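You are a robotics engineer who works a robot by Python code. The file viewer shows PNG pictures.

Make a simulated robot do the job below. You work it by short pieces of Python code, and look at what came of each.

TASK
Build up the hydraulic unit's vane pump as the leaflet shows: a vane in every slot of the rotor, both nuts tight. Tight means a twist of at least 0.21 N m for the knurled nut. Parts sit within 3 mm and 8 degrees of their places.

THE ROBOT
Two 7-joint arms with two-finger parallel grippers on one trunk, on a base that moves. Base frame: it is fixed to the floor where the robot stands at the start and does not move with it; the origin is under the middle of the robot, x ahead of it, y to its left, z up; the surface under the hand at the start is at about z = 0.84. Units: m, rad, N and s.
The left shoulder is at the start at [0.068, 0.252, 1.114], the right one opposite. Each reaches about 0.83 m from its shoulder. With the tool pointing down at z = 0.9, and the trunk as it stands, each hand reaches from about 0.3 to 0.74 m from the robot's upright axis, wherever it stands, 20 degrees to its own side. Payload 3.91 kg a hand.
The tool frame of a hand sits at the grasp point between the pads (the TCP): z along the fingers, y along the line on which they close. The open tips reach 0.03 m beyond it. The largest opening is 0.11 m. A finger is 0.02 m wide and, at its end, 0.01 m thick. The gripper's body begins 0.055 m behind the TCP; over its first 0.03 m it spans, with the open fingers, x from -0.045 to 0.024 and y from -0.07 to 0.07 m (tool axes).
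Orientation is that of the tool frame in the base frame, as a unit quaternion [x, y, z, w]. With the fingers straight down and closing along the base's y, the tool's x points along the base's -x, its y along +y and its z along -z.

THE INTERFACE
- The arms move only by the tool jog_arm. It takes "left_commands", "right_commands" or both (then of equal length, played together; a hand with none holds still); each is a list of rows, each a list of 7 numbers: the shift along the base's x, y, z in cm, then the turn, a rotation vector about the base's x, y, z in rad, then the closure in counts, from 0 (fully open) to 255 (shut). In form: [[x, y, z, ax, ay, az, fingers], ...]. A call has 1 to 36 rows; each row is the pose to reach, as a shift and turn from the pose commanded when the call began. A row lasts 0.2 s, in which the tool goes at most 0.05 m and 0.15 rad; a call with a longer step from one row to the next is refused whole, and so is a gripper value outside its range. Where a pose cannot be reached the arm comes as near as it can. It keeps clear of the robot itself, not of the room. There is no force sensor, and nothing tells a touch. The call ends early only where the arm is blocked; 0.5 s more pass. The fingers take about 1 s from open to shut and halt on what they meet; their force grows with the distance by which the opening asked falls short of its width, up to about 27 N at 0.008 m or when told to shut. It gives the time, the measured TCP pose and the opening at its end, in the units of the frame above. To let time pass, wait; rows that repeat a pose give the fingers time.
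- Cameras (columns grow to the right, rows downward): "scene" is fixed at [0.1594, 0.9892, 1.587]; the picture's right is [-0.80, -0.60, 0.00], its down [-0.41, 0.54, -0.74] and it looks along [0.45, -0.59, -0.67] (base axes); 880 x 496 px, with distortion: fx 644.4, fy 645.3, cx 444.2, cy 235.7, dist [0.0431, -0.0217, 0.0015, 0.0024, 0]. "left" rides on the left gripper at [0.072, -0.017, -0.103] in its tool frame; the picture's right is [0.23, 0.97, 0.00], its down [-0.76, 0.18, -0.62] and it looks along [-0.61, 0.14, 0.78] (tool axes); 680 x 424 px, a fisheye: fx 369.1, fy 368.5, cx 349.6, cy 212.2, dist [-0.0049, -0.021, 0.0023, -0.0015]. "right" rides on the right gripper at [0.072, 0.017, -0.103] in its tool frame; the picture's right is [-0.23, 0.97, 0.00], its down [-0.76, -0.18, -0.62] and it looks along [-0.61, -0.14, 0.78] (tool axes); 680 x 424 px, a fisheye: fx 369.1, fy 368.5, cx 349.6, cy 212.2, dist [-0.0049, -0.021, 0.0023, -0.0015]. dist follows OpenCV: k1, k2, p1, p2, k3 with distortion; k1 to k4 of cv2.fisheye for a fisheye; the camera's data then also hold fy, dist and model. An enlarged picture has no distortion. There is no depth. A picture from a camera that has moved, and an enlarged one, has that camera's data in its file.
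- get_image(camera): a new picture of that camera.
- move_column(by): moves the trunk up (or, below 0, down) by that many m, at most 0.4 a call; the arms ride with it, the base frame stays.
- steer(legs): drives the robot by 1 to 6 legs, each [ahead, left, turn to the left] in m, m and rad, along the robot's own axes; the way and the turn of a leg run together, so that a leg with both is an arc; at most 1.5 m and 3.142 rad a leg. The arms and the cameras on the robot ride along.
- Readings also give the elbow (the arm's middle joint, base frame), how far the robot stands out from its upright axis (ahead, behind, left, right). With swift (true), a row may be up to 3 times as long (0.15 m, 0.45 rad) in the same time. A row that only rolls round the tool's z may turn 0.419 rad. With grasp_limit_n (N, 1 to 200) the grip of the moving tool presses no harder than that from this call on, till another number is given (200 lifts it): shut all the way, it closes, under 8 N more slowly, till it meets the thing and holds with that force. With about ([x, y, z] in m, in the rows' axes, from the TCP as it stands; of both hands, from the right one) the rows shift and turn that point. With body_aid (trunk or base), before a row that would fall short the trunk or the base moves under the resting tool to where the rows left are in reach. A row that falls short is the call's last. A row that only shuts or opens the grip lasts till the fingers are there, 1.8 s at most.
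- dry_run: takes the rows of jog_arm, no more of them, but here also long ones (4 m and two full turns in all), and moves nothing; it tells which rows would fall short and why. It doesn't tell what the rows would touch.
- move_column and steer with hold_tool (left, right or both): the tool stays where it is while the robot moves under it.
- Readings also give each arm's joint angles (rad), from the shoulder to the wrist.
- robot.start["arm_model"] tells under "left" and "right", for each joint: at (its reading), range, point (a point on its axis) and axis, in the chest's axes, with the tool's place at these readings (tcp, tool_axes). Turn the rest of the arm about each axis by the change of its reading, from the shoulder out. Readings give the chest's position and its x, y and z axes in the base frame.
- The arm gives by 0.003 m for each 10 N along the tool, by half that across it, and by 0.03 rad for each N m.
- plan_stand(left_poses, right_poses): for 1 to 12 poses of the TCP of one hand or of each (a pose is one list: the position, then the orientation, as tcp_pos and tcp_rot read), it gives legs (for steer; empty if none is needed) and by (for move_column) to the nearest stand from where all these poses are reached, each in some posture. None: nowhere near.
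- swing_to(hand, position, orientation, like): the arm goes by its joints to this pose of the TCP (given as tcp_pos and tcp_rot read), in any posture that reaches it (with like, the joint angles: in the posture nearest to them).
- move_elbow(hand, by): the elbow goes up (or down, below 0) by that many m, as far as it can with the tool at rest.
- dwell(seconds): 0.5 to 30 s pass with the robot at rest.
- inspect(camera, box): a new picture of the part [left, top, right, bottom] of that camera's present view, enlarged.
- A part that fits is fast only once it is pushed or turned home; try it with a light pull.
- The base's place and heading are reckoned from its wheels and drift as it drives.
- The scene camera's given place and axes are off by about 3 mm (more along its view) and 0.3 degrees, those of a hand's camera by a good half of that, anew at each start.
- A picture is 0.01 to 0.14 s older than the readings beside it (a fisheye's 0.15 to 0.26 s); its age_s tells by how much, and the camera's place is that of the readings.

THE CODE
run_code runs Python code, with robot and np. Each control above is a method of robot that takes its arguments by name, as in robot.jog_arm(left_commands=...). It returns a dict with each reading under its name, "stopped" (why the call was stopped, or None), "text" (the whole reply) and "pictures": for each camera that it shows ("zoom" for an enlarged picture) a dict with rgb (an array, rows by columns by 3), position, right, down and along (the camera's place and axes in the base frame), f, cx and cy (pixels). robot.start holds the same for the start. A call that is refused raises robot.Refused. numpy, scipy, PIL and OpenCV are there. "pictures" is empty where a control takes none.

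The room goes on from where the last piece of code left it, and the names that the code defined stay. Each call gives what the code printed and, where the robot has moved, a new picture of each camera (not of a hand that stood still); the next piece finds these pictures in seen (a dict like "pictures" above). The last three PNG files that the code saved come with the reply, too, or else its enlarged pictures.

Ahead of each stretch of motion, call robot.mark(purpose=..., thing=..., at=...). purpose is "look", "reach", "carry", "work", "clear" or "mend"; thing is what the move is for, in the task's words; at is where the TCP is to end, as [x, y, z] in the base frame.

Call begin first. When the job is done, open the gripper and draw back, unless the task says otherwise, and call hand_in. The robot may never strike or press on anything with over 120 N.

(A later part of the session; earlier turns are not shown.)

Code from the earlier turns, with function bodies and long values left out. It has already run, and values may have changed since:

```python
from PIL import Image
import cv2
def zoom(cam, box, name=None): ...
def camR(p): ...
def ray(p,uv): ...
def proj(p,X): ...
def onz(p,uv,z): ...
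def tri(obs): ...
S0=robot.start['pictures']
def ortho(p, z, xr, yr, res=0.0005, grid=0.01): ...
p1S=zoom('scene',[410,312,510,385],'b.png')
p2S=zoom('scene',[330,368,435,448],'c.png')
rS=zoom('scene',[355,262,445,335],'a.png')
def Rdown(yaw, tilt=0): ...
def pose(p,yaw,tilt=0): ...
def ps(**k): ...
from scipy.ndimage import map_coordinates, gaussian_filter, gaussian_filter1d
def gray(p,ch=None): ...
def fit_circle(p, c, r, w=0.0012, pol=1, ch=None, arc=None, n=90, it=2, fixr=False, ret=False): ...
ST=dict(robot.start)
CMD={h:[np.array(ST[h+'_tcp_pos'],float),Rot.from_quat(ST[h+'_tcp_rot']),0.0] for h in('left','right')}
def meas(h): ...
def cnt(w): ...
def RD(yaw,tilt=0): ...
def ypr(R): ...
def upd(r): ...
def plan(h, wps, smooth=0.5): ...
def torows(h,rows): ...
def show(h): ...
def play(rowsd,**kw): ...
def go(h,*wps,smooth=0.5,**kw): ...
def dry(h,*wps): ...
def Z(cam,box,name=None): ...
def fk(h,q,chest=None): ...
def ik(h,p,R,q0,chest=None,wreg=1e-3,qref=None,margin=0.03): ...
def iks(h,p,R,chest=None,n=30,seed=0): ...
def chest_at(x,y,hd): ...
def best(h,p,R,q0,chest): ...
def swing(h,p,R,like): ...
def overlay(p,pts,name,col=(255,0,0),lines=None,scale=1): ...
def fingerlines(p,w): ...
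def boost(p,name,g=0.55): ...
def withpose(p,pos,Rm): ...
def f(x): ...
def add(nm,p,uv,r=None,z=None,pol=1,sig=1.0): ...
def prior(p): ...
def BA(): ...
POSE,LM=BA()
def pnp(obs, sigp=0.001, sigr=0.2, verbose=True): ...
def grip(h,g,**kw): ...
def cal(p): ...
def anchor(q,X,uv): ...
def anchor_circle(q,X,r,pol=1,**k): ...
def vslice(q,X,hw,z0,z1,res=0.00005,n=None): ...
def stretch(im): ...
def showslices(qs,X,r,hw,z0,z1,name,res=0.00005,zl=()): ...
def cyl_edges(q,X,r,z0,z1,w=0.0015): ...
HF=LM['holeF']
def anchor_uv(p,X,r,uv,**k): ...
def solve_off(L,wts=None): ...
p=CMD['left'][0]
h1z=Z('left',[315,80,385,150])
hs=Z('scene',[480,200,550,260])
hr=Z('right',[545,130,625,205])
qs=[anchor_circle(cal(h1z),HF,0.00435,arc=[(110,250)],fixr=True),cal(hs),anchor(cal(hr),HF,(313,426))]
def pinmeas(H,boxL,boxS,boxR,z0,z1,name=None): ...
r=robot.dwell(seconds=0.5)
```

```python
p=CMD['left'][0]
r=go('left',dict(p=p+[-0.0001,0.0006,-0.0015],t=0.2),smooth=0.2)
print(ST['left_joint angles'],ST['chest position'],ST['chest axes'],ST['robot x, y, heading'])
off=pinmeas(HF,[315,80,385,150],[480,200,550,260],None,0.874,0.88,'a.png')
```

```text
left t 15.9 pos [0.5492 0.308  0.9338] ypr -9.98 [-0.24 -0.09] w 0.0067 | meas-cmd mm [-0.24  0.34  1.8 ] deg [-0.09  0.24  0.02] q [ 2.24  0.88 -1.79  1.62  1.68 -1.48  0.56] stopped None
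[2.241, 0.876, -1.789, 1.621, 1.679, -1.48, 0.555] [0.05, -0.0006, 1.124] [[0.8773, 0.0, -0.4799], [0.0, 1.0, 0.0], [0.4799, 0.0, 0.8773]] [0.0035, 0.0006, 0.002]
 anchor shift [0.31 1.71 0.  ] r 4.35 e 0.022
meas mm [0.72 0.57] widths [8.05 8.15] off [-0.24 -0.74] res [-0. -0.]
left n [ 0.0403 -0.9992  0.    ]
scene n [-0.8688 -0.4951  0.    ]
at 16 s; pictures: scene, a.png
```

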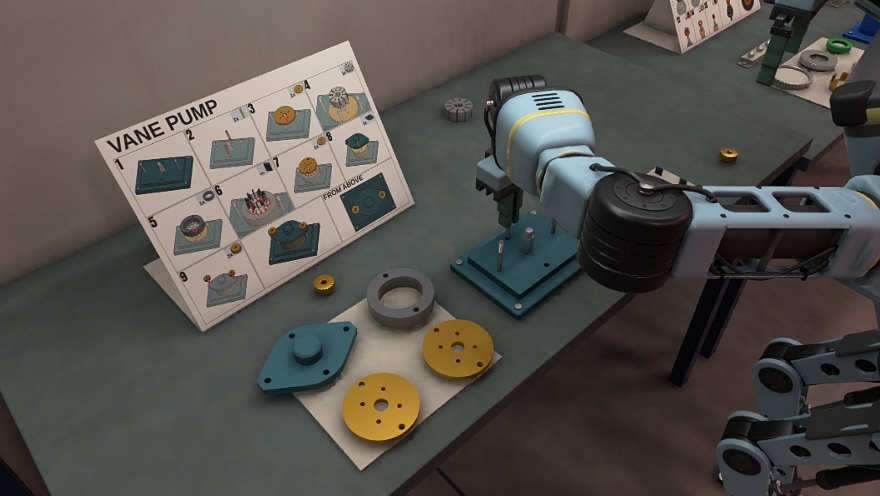

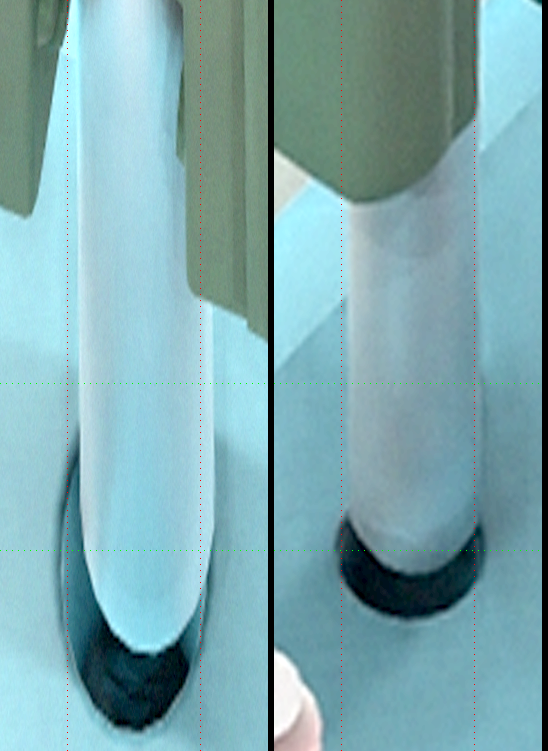

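```python
p=CMD['left'][0]
r=go('left',dict(p=p+[0.0002,0.0004,-0.002],t=0.2),dict(p=p+[0.0002,0.0004,-0.013],v=0.02),smooth=0.3)
def FZ(h):
    p=dict(robot.get_image(camera=h)['pictures'][h]); p['cam']=h
    if h!='scene': p['tcp']=meas(h)
    return p
def blob(q,X,rad,pol=-1):
    c,rr,e=fit_circle(q,X,rad,w=0.0025,pol=pol,it=3); return proj(q,c)[0],e,rr
def zoom_at(cam,X,half,name=None):
    q=cal(dict(S0[cam],cam=cam,tcp=meas(cam) if cam!='scene' else None)); u,v=proj(q,X)[0]
    W,H=(880,496) if cam=='scene' else (680,424)
    hu=half*(1.77 if cam=='scene' else 1)
    return Z(cam,[max(0,u-hu),max(0,v-half),min(W,u+hu),min(H,v+half)],name)
def base_pnp(h,names):
    obs=[]
    for n in names:
        rad={'shaft':0.0047,'studL':0.0028,'studR':0.0028}.get(n,0.00435)
        z=zoom_at(h,LM[n],32); uv,e,rr=blob(cal(z),LM[n],rad,pol=-1 if n in('shaft','studL','studR') else 1)
        print('  ',n,round(e,3),round(rr*1e3,2)); 
        if e<0.08: obs.append((z,uv,LM[n],1.0))
    return pnp(obs)
a,b,tp,Rt=base_pnp('left',['shaft','studL','studR','rN','rF'])
hs=Z('scene',[480,200,550,260],'a.png'); h1z=Z('left',[290,85,410,205],'b.png')
```

```text
left t 17.5 pos [0.5502 0.3086 0.9188] ypr -9.98 [-0.24 -0.09] w 0.0067 | meas-cmd mm [ 0.56  0.54 -0.2 ] deg [-0.09  0.24  0.02] q [ 2.22  0.88 -1.79  1.62  1.66 -1.46  0.56] stopped None
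   shaft 0.127 4.72
   studL 0.012 2.97
   studR 0.013 2.97
   rN 0.011 4.37
   rF 0.013 4.36
pnp res [ 0.3 -1.9 -0.1  0.8  0.3  1.2 -1.  -0. ] tcp [0.5493 0.3074 0.9189] (np.float64(-9.88), array([-0.08, -0.15])) true-cmd [-0.3  -0.64 -0.1 ]
at 18 s; pictures: scene, left, a.png, b.png
```

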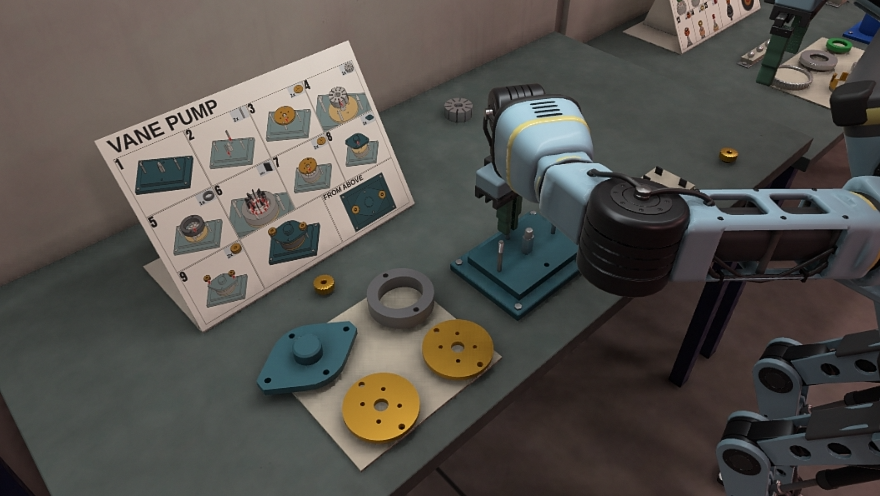

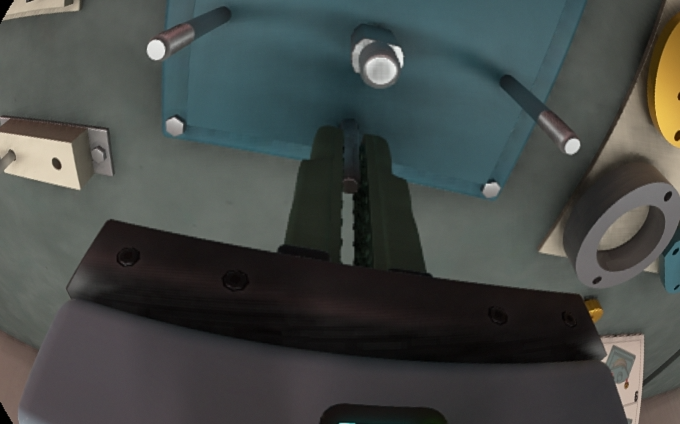

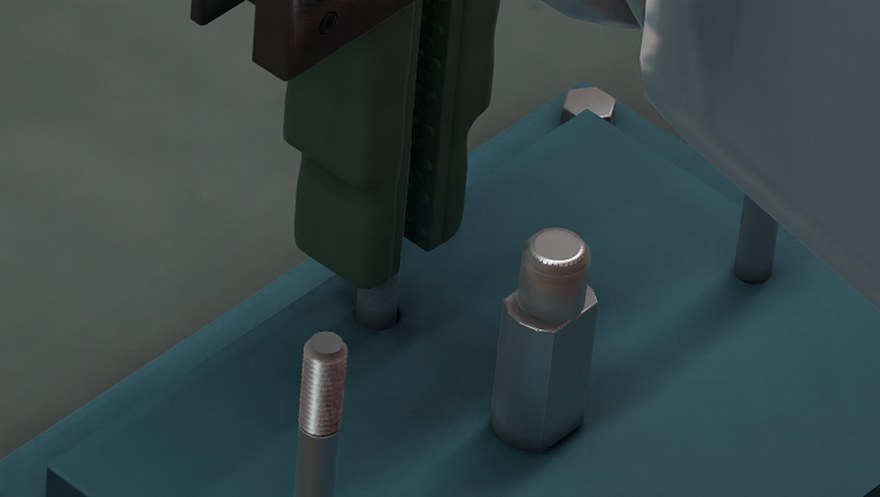

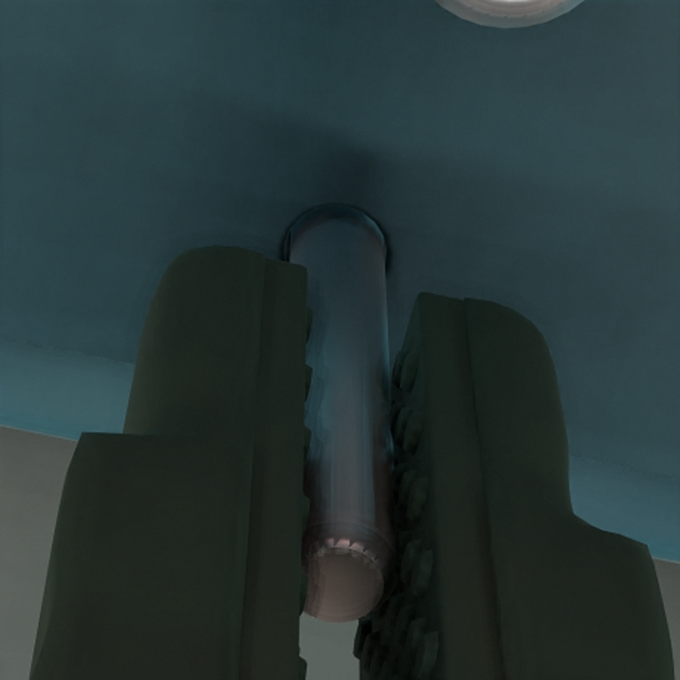

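```python
robot.mark(purpose='work',thing='first dowel pin',at=[0.5488,0.3072,0.917])
p=CMD['left'][0]
r=go('left',dict(p=p+[0,0,-0.0045],t=0.3),smooth=0.3)
a,b,tp,Rt=base_pnp('left',['studL','studR','rN','rF'])
h2z=Z('left',[290,85,410,205],'b.png')
```

```text
left t 18.3 pos [0.5501 0.3069 0.9186] ypr -9.98 [-0.24 -0.09] w 0.0067 | meas-cmd mm [ 0.46 -1.16  4.1 ] deg [-0.09  0.24  0.02] q [ 2.21  0.88 -1.79  1.62  1.66 -1.46  0.56] stopped None
   studL 0.014 3.02
   studR 0.014 3.02
   rN 0.012 4.41
   rF 0.01 4.41
pnp res [ 0.3 -2.2 -0.1  0.8  0.2  1.1 -1.   0. ] tcp [0.5492 0.3074 0.9169] (np.float64(-9.87), array([-0.05, -0.13])) true-cmd [-0.4  -0.71  2.43]
at 18 s; pictures: scene, b.png
```

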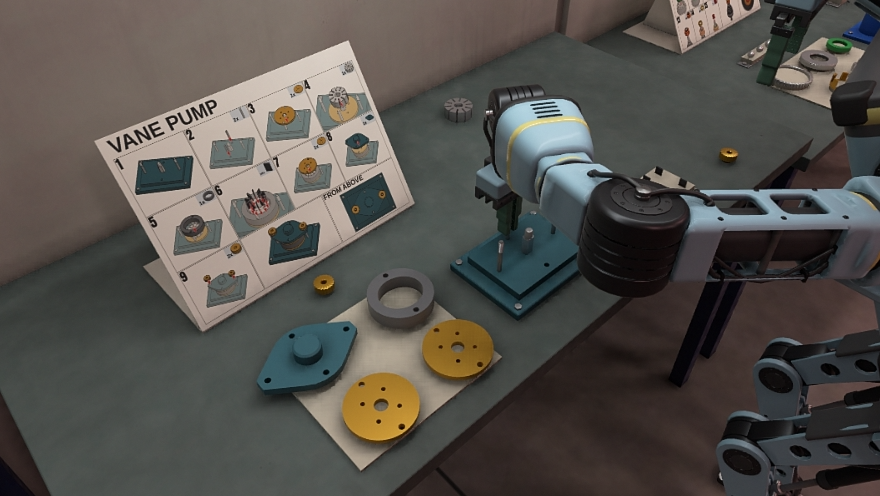

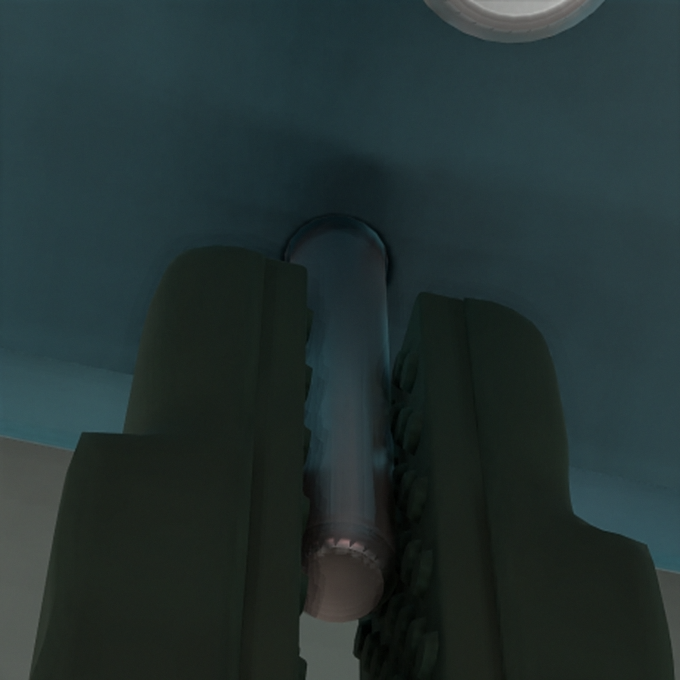

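```python
p=CMD['left'][0]
r=go('left',dict(p=p+[-0.0002,-0.0003,-0.004],t=0.2),smooth=0.2)
a,b,tp,Rt=base_pnp('left',['studL','studR','rN','rF'])
h2z=Z('left',[290,85,410,205],'a.png')
p=CMD['left'][0]
r=go('left',dict(p=[p[0],p[1],tp[2]+0.002],t=0.3),smooth=0.3)
a,b,tp,Rt=base_pnp('left',['studL','studR','rN','rF'])
h3z=Z('left',[290,85,410,205],'b.png')
```

```text
left t 18.9 pos [0.5501 0.3068 0.9185] ypr -9.98 [-0.23  0.02] w 0.0067 | meas-cmd mm [ 0.66 -0.96  8.  ] deg [0.02 0.23 0.02] q [ 2.21  0.88 -1.79  1.62  1.66 -1.46  0.56] stopped None
   studL 0.013 3.02
   studR 0.014 3.02
   rN 0.401 4.73
   rF 0.28 2.6
pnp res [-0.  -0.1  0.   0. ] tcp [0.5491 0.3073 0.9166] (np.float64(-9.8), array([-0.32, -0.03])) true-cmd [-0.33 -0.48  6.09]
left t 19.9 pos [0.5501 0.3077 0.9187] ypr -9.98 [-0.24 -0.09] w 0.0067 | meas-cmd mm [ 0.66 -0.06  0.11] deg [-0.09  0.24  0.02] q [ 2.21  0.88 -1.78  1.62  1.66 -1.46  0.56] stopped None
   studL 0.043 3.98
   studR 0.014 3.02
   rN 0.43 2.77
   rF 0.428 3.52
pnp res [-0.   0.   0.  -0.1] tcp [0.5493 0.3077 0.9179] (np.float64(-10.07), array([-0.29, -0.08])) true-cmd [-0.15 -0.1  -0.67]
at 20 s; pictures: scene, a.png, b.png
```

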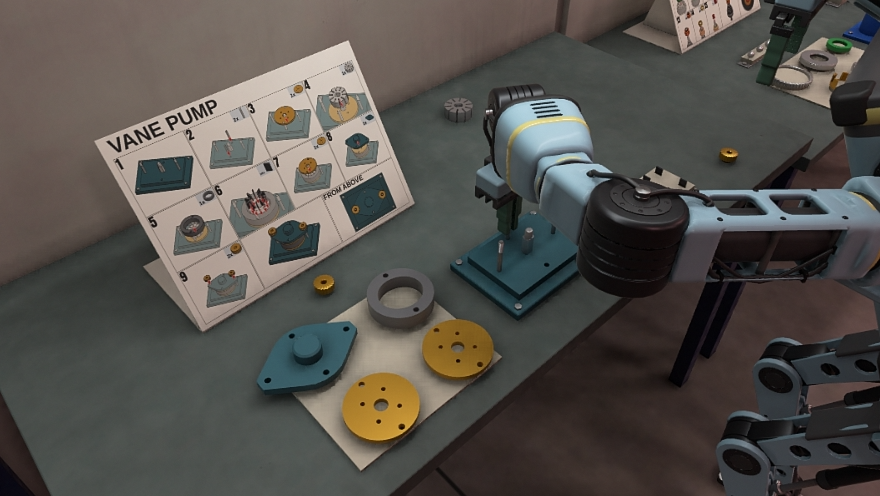

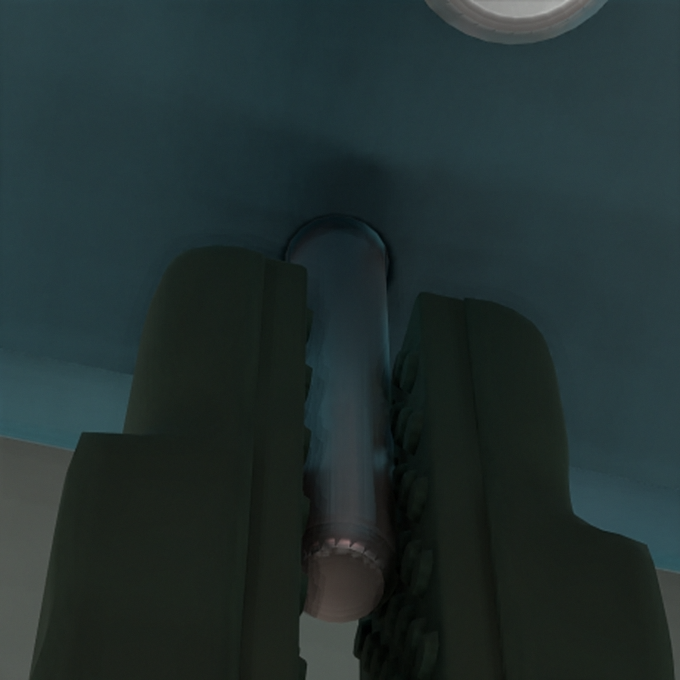

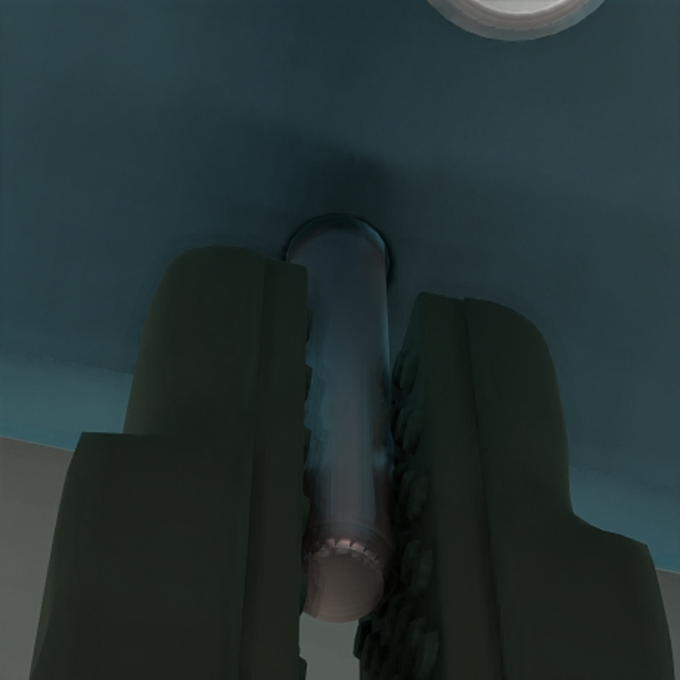

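```python
def find_circle(q,X,r,pol=1,srch=0.004,ch=None,**k):
    X=np.array(X,float); res=max(r/25,0.0001); hw=r*1.3+srch
    a=np.arange(-hw,hw,res); A,B=np.meshgrid(a,a,indexing='ij')
    uv=proj(q,X+np.stack([A.ravel(),B.ravel(),0*A.ravel()],1)); g=map_coordinates(gray(q,ch),[uv[:,1],uv[:,0]],order=1,mode='nearest').reshape(A.shape).astype(np.float32)
    g=gaussian_filter(g,1.2); gx,gy=np.gradient(g); m=np.hypot(gx,gy)+1e-6; s=np.minimum(m,np.percentile(m,93))/m; gx*=s; gy*=s
    n=int(r*1.2/res); b=np.arange(-n,n+1)*res; A2,B2=np.meshgrid(b,b,indexing='ij'); rr=np.hypot(A2,B2)+1e-9; ring=np.exp(-((rr-r)/(1.5*res))**2)
    sc=cv2.matchTemplate(gx.astype(np.float32),(ring*A2/rr).astype(np.float32),cv2.TM_CCORR)+cv2.matchTemplate(gy.astype(np.float32),(ring*B2/rr).astype(np.float32),cv2.TM_CCORR)
    sc=sc*pol if pol else np.abs(sc); i,j=np.unravel_index(sc.argmax(),sc.shape)
    return fit_circle(q,X+[a[i+n],a[j+n],0],r,w=0.0007,pol=pol,ch=ch,**k)
RAD={'shaft':(0.0047,-1),'studL':(0.003,-1),'studR':(0.003,-1),'cR':(0.0045,1),'cL':(0.0045,1)}
def base_pnp(h,names,verbose=True):
    obs=[]; msg=''
    for n in names:
        rad,pol=RAD.get(n,(0.00435,1))
        try: z=zoom_at(h,LM[n],32)
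        except robot.Refused: msg+=f' {n}:out'; continue
        q=cal(z); c,rr,e=find_circle(q,LM[n],rad,pol); msg+=f' {n}:{e:.2f}/{rr*1e3:.2f}'
        if e<0.08 and abs(rr-rad)<0.0004: obs.append((z,proj(q,c)[0],LM[n],1.0))
    if verbose: print(msg)
    return pnp(obs,sigp=0.002,verbose=verbose)
a,b,tp,Rt=base_pnp('left',['studL','studR','rN','rF'])
robot.mark(purpose='reach',thing='second dowel pin',at=[0.5657,0.0698,0.9055])
p=CMD['left'][0]
r=go('left',dict(p=p+[0,0,-0.0015],g=cnt(0.026),t=0.3),dict(t=0.3),dict(p=[p[0],p[1],0.968],v=0.15),dict(p=[0.5657,0.0708,0.962]),dict(p=[0.5657,0.0708,0.9055],v=0.1))
g1=Z('left',[255,40,455,240],'a.png')
s1=Z('scene',[480,200,550,260],'b.png')
```

```text
studL:0.01/3.03 studR:0.01/3.02 rN:0.01/4.42 rF:0.01/4.41
pnp res [ 0.3 -1.7 -0.1  0.7  0.3  1.  -1.  -0. ] tcp [0.5493 0.3072 0.917 ] (np.float64(-9.87), array([-0.07, -0.14])) true-cmd [-0.09 -0.53 -1.61]
left t 24.0 pos [0.5655 0.0703 0.9051] ypr -9.98 [-0.25 -0.21] w 0.026 | meas-cmd mm [-0.2 -0.5 -0.4] deg [-0.21  0.25  0.02] q [ 2.17  0.3  -1.78  1.39  1.7  -1.41  0.9 ] stopped None
at 24 s; pictures: scene, left, a.png, b.png
```

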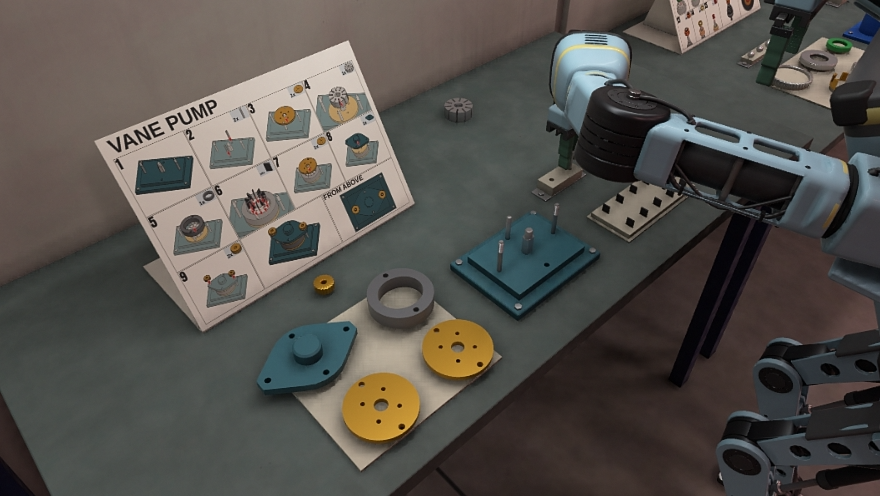

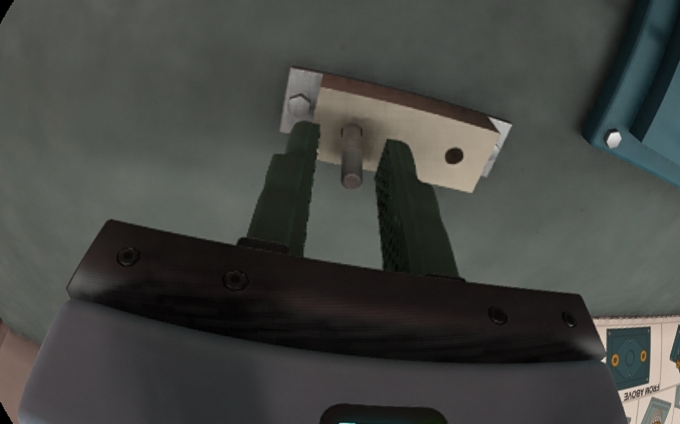

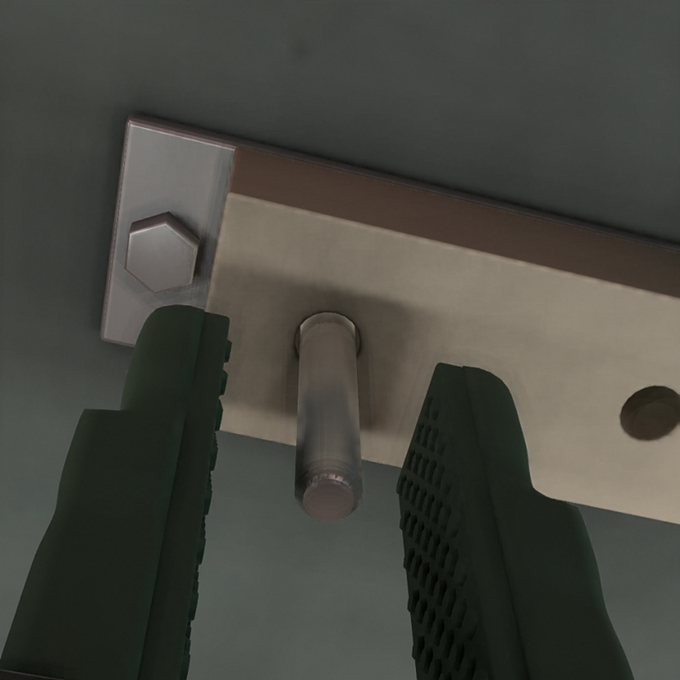

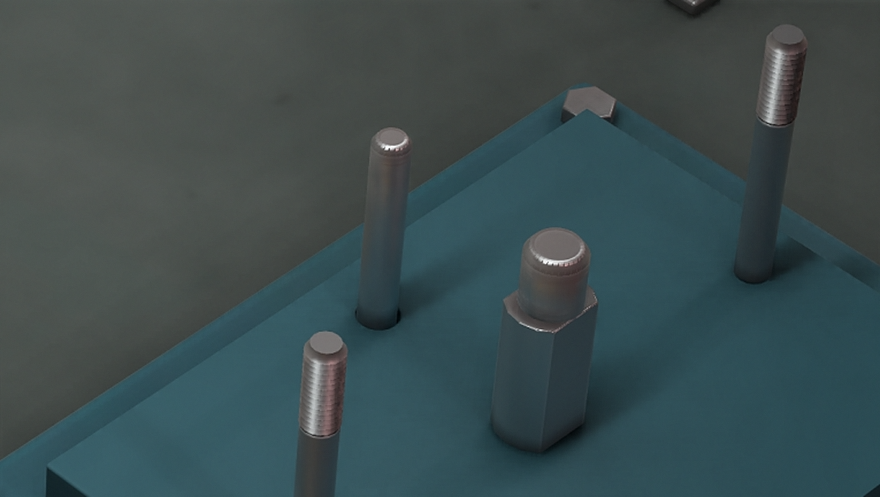

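```python
r=grip('left',255.)
HN=LM['holeN']
robot.mark(purpose='carry',thing='second dowel pin',at=[0.466,0.3221,0.917])
p=CMD['left'][0]
r=go('left',dict(p=p+[0,0,0.055],v=0.1),dict(p=[0.468,0.20,0.965]),dict(p=[0.458,0.28,0.96]),dict(p=[0.4672,0.3225,0.955],v=0.15),dict(p=[0.4672,0.3225,0.9355],v=0.06))
a,b,tp,Rt=base_pnp('left',['studL','studR','rN','rF','p1F'])
hl=zoom_at('left',HN+[0,0,0.012],36); hs=zoom_at('scene',HN+[0,0,0.012],26,'b.png'); hr=zoom_at('right',HN+[0,0,0.012],36)
def anchor_find(p,X,r,pol=1,**k):
    q=cal(p); c,rr,e=find_circle(q,X,r,pol,**k); print(' anchor',np.round((c-X)*1e3,2),round(rr*1e3,2),round(e,3)); return anchor(q,X,proj(q,c)[0])
qs=[withpose(hl,a,b),cal(hs),anchor_find(hr,HN,0.00435)]
off=solve_off([cyl_edges(q,HN,0.004,0.876,0.882,w=0.0025) for q in qs],[2,1,0.6])
showslices(qs,HN,0.004,0.008,0.855,0.90,'a.png',res=0.00006,zl=(0.867,0.877))
```

```text
left t 24.8 pos [0.5657 0.0706 0.9052] ypr -9.98 [-0.24 -0.09] w 0.0069 | meas-cmd mm [ 0.  -0.2 -0.3] deg [-0.09  0.24  0.02] q [ 2.17  0.3  -1.78  1.39  1.7  -1.41  0.9 ] stopped None
left t 28.2 pos [0.4674 0.3217 0.9349] ypr -9.98 [-0.25 -0.21] w 0.0069 | meas-cmd mm [ 0.2 -0.8 -0.6] deg [-0.21  0.25  0.02] q [ 2.28  1.09 -1.8   1.96  1.65 -1.49  0.68] stopped None
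 studL:0.04/2.89 studR:0.03/2.92 rN:0.01/4.32 rF:0.25/4.33 p1F:0.02/4.34
pnp res [ 0.1 -0.9 -0.1  0.4 -0.1  0.8  0.1 -0.1] tcp [0.4676 0.3214 0.9357] (np.float64(-9.9), array([-0.04, -0.21])) true-cmd [ 0.43 -1.1   0.19]
 anchor [0.92 3.13 0.  ] 4.5 0.035
meas mm [ 0.87 -1.18  1.67] widths [7.85 8.05 7.85] off [ 1.62 -0.77] res [-0.01  0.02  0.08]
left n [ 0.06   -0.9982  0.    ]
scene n [-0.909  -0.4169  0.    ]
right n [ 0.7807 -0.6249  0.    ]
at 28 s; pictures: scene, left, b.png, a.png
```

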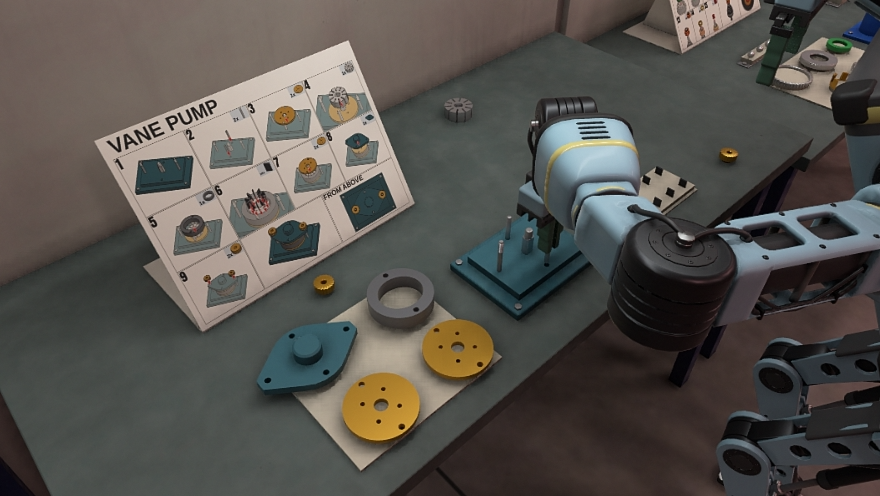

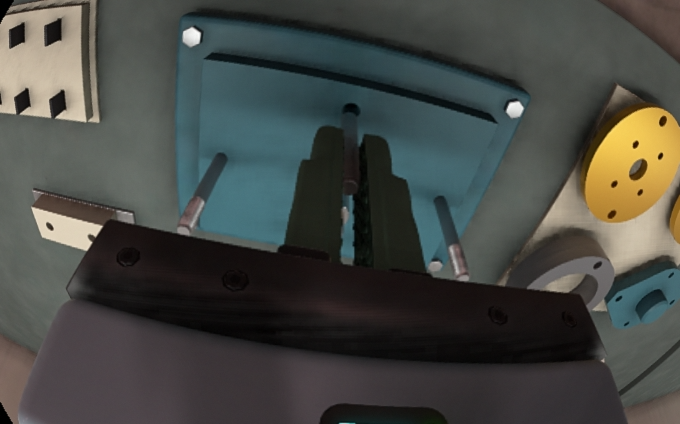

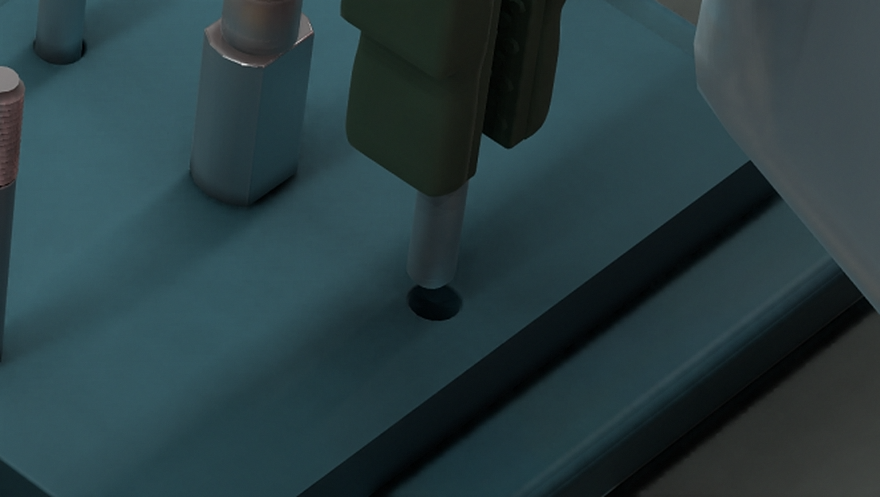

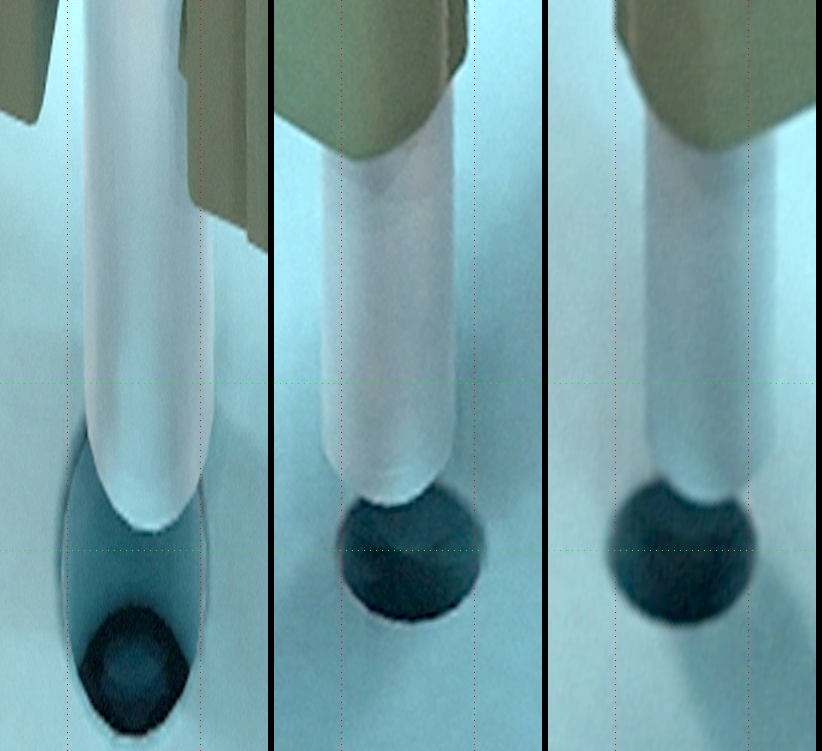

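```python
p=CMD['left'][0]+[-0.0016,0.0008,0]
r=go('left',dict(p=p+[0,0,-0.003],t=0.3),dict(p=[p[0],p[1],0.919],v=0.025),smooth=0.3)
a,b,tp,Rt=base_pnp('left',['studL','studR','rN','p1F','p1N'])
hs=zoom_at('scene',HN+[0,0,0.012],26,'b.png')
```

```text
left t 29.6 pos [0.4651 0.3234 0.9185] ypr -9.98 [-0.25 -0.21] w 0.0069 | meas-cmd mm [-0.5  0.1 -0.5] deg [-0.21  0.25  0.02] q [ 2.25  1.1  -1.81  1.97  1.62 -1.46  0.68] stopped None
 studL:0.24/2.90 studR:0.17/2.95 rN:0.01/4.32 p1F:0.02/4.33 p1N:0.01/4.35
pnp res [-0.1  0.3  0.3  0.  -0.2 -0.2] tcp [0.4656 0.3224 0.9194] (np.float64(-9.88), array([ 0.01, -0.24])) true-cmd [-0.01 -0.92  0.39]
at 30 s; pictures: scene, left, b.png
```

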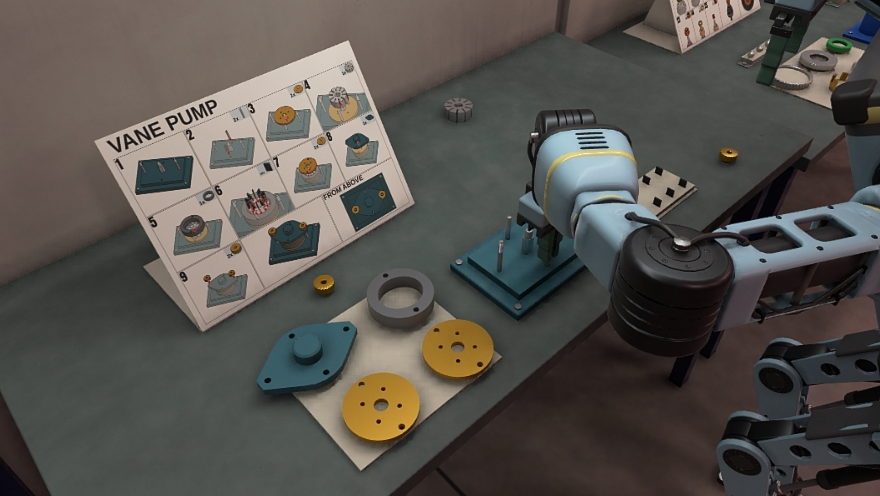

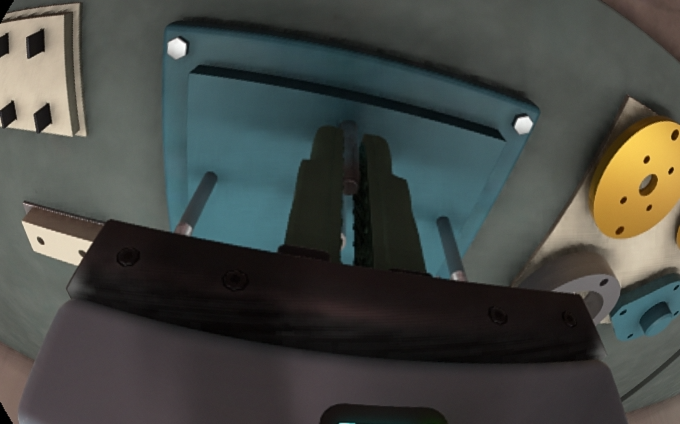

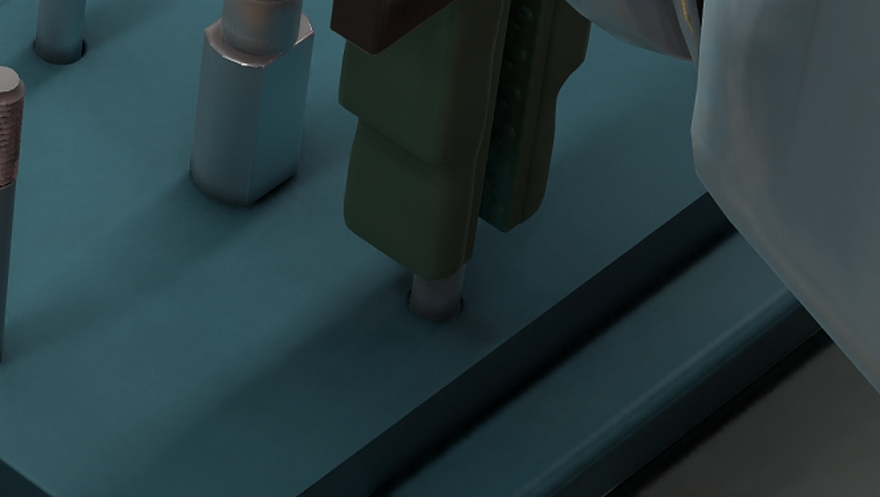

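```python
robot.mark(purpose='work',thing='second dowel pin',at=[0.466,0.3221,0.917])
p=CMD['left'][0]
r=go('left',dict(p=[p[0],p[1],0.9105],t=0.3),smooth=0.3)
a,b,tp,Rt=base_pnp('left',['rN','p1F','p1N'])
r=go('left',dict(p=[p[0],p[1],tp[2]+0.002],t=0.3),smooth=0.3)
a,b,tp,Rt=base_pnp('left',['rN','p1F','p1N'])
# plate geometry
q=cal(p1S)
for n,qq,c0 in(('p1',cal(p1S),(LM['p1N']+LM['p1F'])/2),('p2',cal(p2S),(LM['p2N']+LM['p2F'])/2),('ring',cal(rS),(LM['rN']+LM['rF'])/2)):
    print(n,c0,fit_circle(qq,c0,0.05,pol=0))
    d=LM[n[:1]+('F' if n=='ring' else n[1]+'F')]-c0; print(np.degrees(np.arctan2(d[1],d[0])))
d=LM['holeF']-LM['holeN']; print('base',np.degrees(np.arctan2(d[1],d[0])),(LM['holeF']+LM['holeN'])/2)
def frontslice(q,c,r,z0,z1):
    d=q['position']-c; d[2]=0; d/=np.linalg.norm(d); im,n,a,zs=vslice(q,c+d*r,0.006,z0,z1); im=stretch(im)
    for z in np.arange(np.ceil(z0*200)/200,z1,0.005): im[np.abs(zs-z).argmin(),:30]=(255,0,0)
    return im
ims=[frontslice(cal(p1S),(LM['p1N']+LM['p1F'])/2,0.05,0.84,0.88),frontslice(cal(p2S),(LM['p2N']+LM['p2F'])/2,0.05,0.84,0.88),frontslice(cal(rS),(LM['rN']+LM['rF'])/2,0.05,0.84,0.88)]
Image.fromarray(np.concatenate(ims,1)).save('a.png')
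c=(LM['rN']+LM['rF'])/2
Image.fromarray(stretch(ortho(cal(rS),c[2],(c[0]-.055,c[0]+.055),(c[1]-.055,c[1]+.055),0.00015))).save('b.png')
```

```text
left t 30.5 pos [0.465  0.324  0.9166] ypr -9.98 [0.24 0.09] w 0.0068 | meas-cmd mm [-0.6  0.7  6.1] deg [ 0.09 -0.24  0.02] q [ 2.24  1.1  -1.81  1.97  1.61 -1.46  0.69] stopped None
 rN:0.01/4.40 p1F:0.01/4.41 p1N:0.01/4.40
pnp res [ 0.2  0.4 -0.2 -0.4  0.   0. ] tcp [0.465  0.3222 0.9161] (np.float64(-9.98), array([0.29, 0.01])) true-cmd [-0.64 -1.1   5.57]
left t 31.4 pos [0.4656 0.3228 0.9182] ypr -9.98 [0. 0.] w 0.0067 | meas-cmd mm [ 0.   -0.5   0.13] deg [0.   0.   0.02] q [ 2.24  1.1  -1.81  1.97  1.61 -1.46  0.69] stopped None
 rN:0.01/4.41 p1F:0.02/4.42 p1N:0.01/4.43
pnp res [-0.   0.3  0.2 -0.2 -0.2 -0.1] tcp [0.4662 0.322  0.9165] (np.float64(-9.87), array([ 0.18, -0.11])) true-cmd [ 0.56 -1.28 -1.52]
p1 [0.4858 0.5309 0.8589] (array([0.4858, 0.5309, 0.8589]), np.float64(0.050043965212942916), np.float64(0.024081794689160413))
-7.3775402667313275
p2 [0.5099 0.6658 0.8587] (array([0.5099, 0.6658, 0.8587]), np.float64(0.05003267876928264), np.float64(0.01894096753328467))
-10.707756412962091
ring [0.6067 0.5107 0.8749] (array([0.6067, 0.5107, 0.8749]), np.float64(0.05000343308418984), np.float64(0.03112095441560811))
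-17.18764548576361
base -10.197155534761492 [0.5074 0.3147 0.867 ]
at 31 s; pictures: scene, a.png, b.png
```

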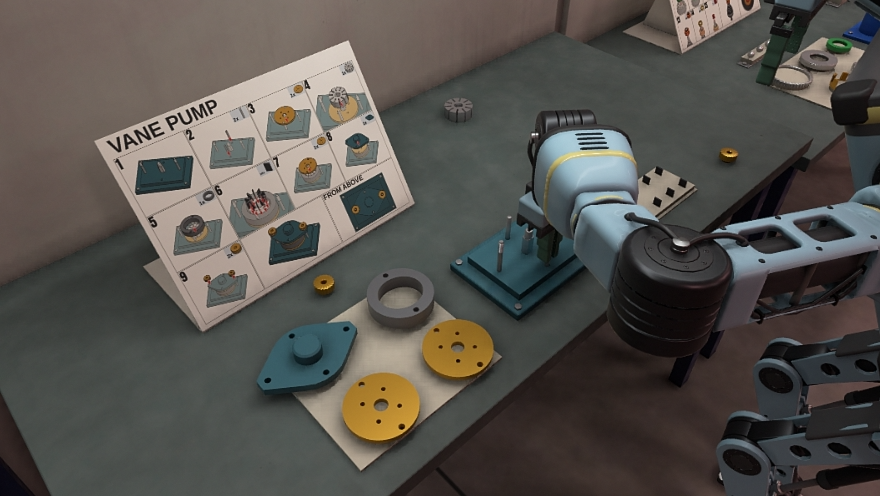

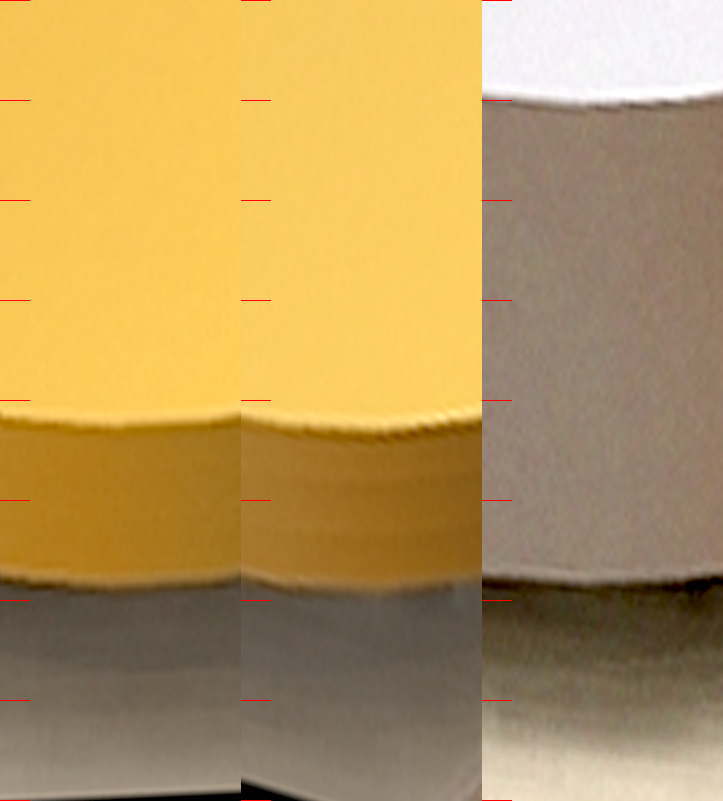

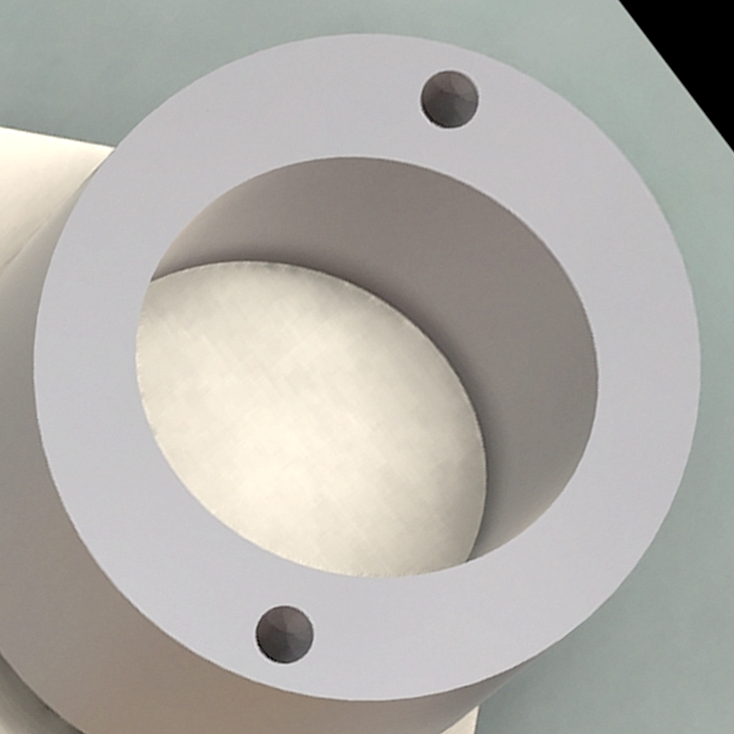

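```python
P1=np.array([0.4858,0.5309,0.8589])
robot.mark(purpose='reach',thing='lower side plate',at=[0.4858,0.5309,0.8815])
p=CMD['left'][0]
W=[dict(p=p+[0,0,-0.0015],g=cnt(0.026),t=0.3),dict(t=0.3),dict(p=[p[0],p[1],0.975],v=0.15),dict(p=[0.482,0.50,0.975],R=RD(60),g=cnt(0.107)),dict(p=[0.4858,0.5309,0.922],R=RD(82.6))]
dry('left',*W)
dry('left',*W[2:],dict(p=[0.4858,0.5309,0.8815]),dict(p=[0.4858,0.5309,0.975]),dict(p=[0.5074,0.3147,0.975],R=RD(79.8)),dict(p=[0.5074,0.3147,0.895]))
r=go('left',*W)
a,b,tp,Rt=base_pnp('left',['rN','rF','p1F','p1N','p2N','p2F','cR'])
```

```text
every row is in reach
every row is in reach
left t 36.2 pos [0.4851 0.5327 0.9211] ypr 82.87 [-0.17 -0.15] w 0.1054 | meas-cmd mm [-0.7  1.8 -0.9] deg [-0.15  0.17  0.27] q [ 2.25  1.31 -1.81  1.53  1.62 -1.51  1.66] stopped None
 rN:0.01/4.33 rF:0.06/4.29 p1F:0.01/4.33 p1N:0.03/4.38 p2N:0.20/4.19 p2F:0.18/4.57 cR:0.22/4.54
pnp res [-0.3 -0.7 -0.2  0.2  0.8  0.6 -0.3  0. ] tcp [0.4876 0.529  0.9222] (np.float64(82.16), array([-0.07, -0.13])) true-cmd [ 1.77 -1.86  0.15]
at 36 s; pictures: scene, left, 157_zoom.png, 158_zoom.png, 159_zoom.png
```

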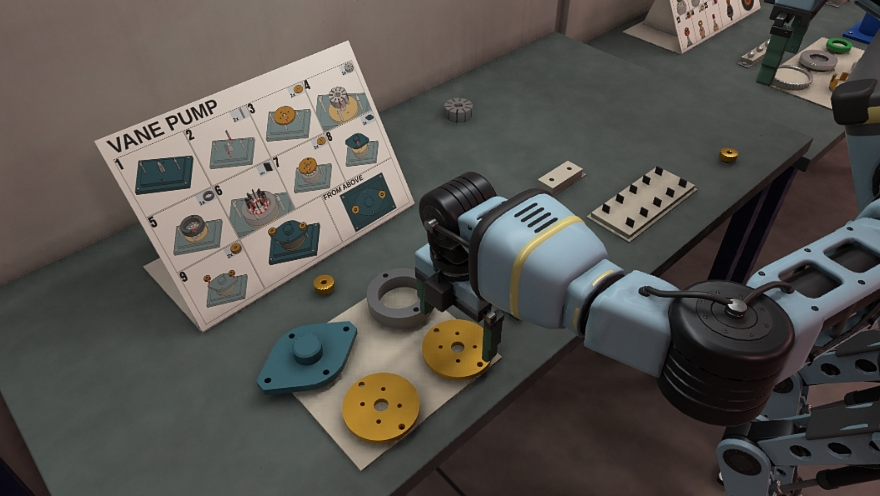

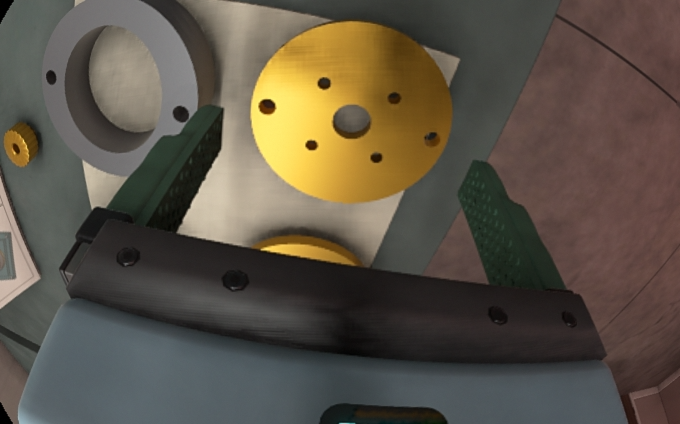

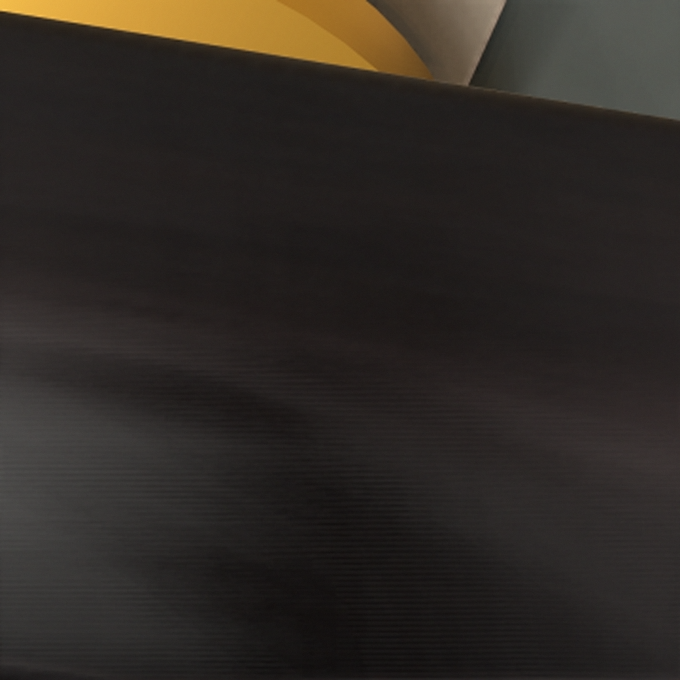

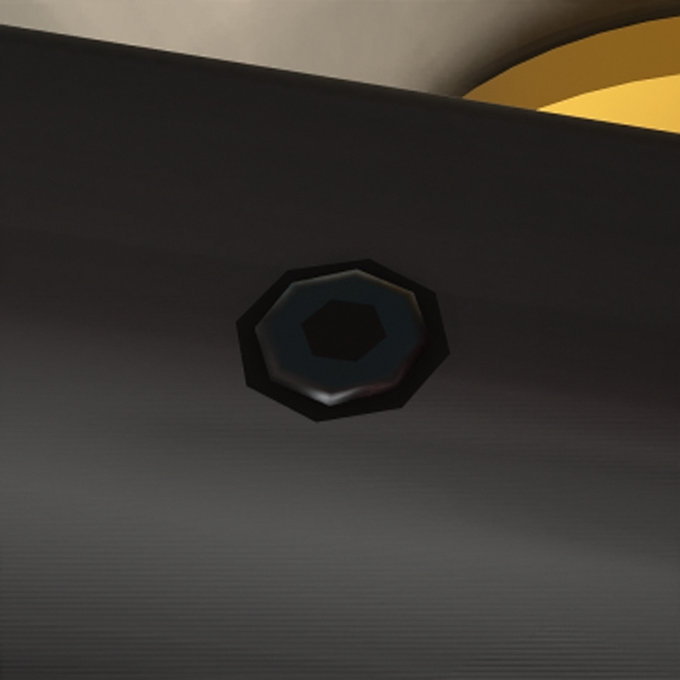

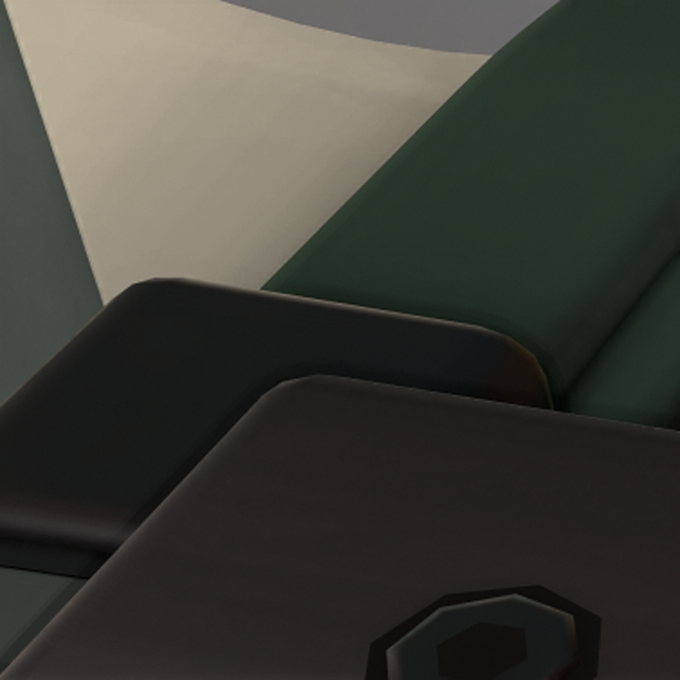

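```python
p=CMD['left'][0]+[-0.0018,0.0018,0]
r=go('left',dict(p=p+[0,0,-0.012],t=0.2),dict(p=[p[0],p[1],0.8815],v=0.08),smooth=0.4)
a,b,tp,Rt=base_pnp('left',['rN','rF','p1F','p1N'])
print(Rt.inv().apply(P1-tp))
z=Z('left',[130,0,580,300],'a.png'); z=zoom_at('scene',P1,50,'b.png')
```

```text
left t 37.5 pos [0.4846 0.5336 0.881 ] ypr 82.78 [-0.01 -0.16] w 0.1054 | meas-cmd mm [ 0.6  0.9 -0.5] deg [-0.16  0.01  0.18] q [ 2.16  1.31 -1.82  1.52  1.6  -1.41  1.65] stopped None
 rN:0.01/4.29 rF:0.01/4.31 p1F:0.01/4.30 p1N:0.16/4.29
pnp res [-0.6 -0.2  0.1  0.1  0.5  0.1] tcp [0.4857 0.5311 0.8834] (np.float64(82.81), array([-0.22, -0.1 ])) true-cmd [ 1.69 -1.65  1.86]
[ 0.0001 -0.0002  0.0245]
at 38 s; pictures: scene, left, a.png, b.png
```

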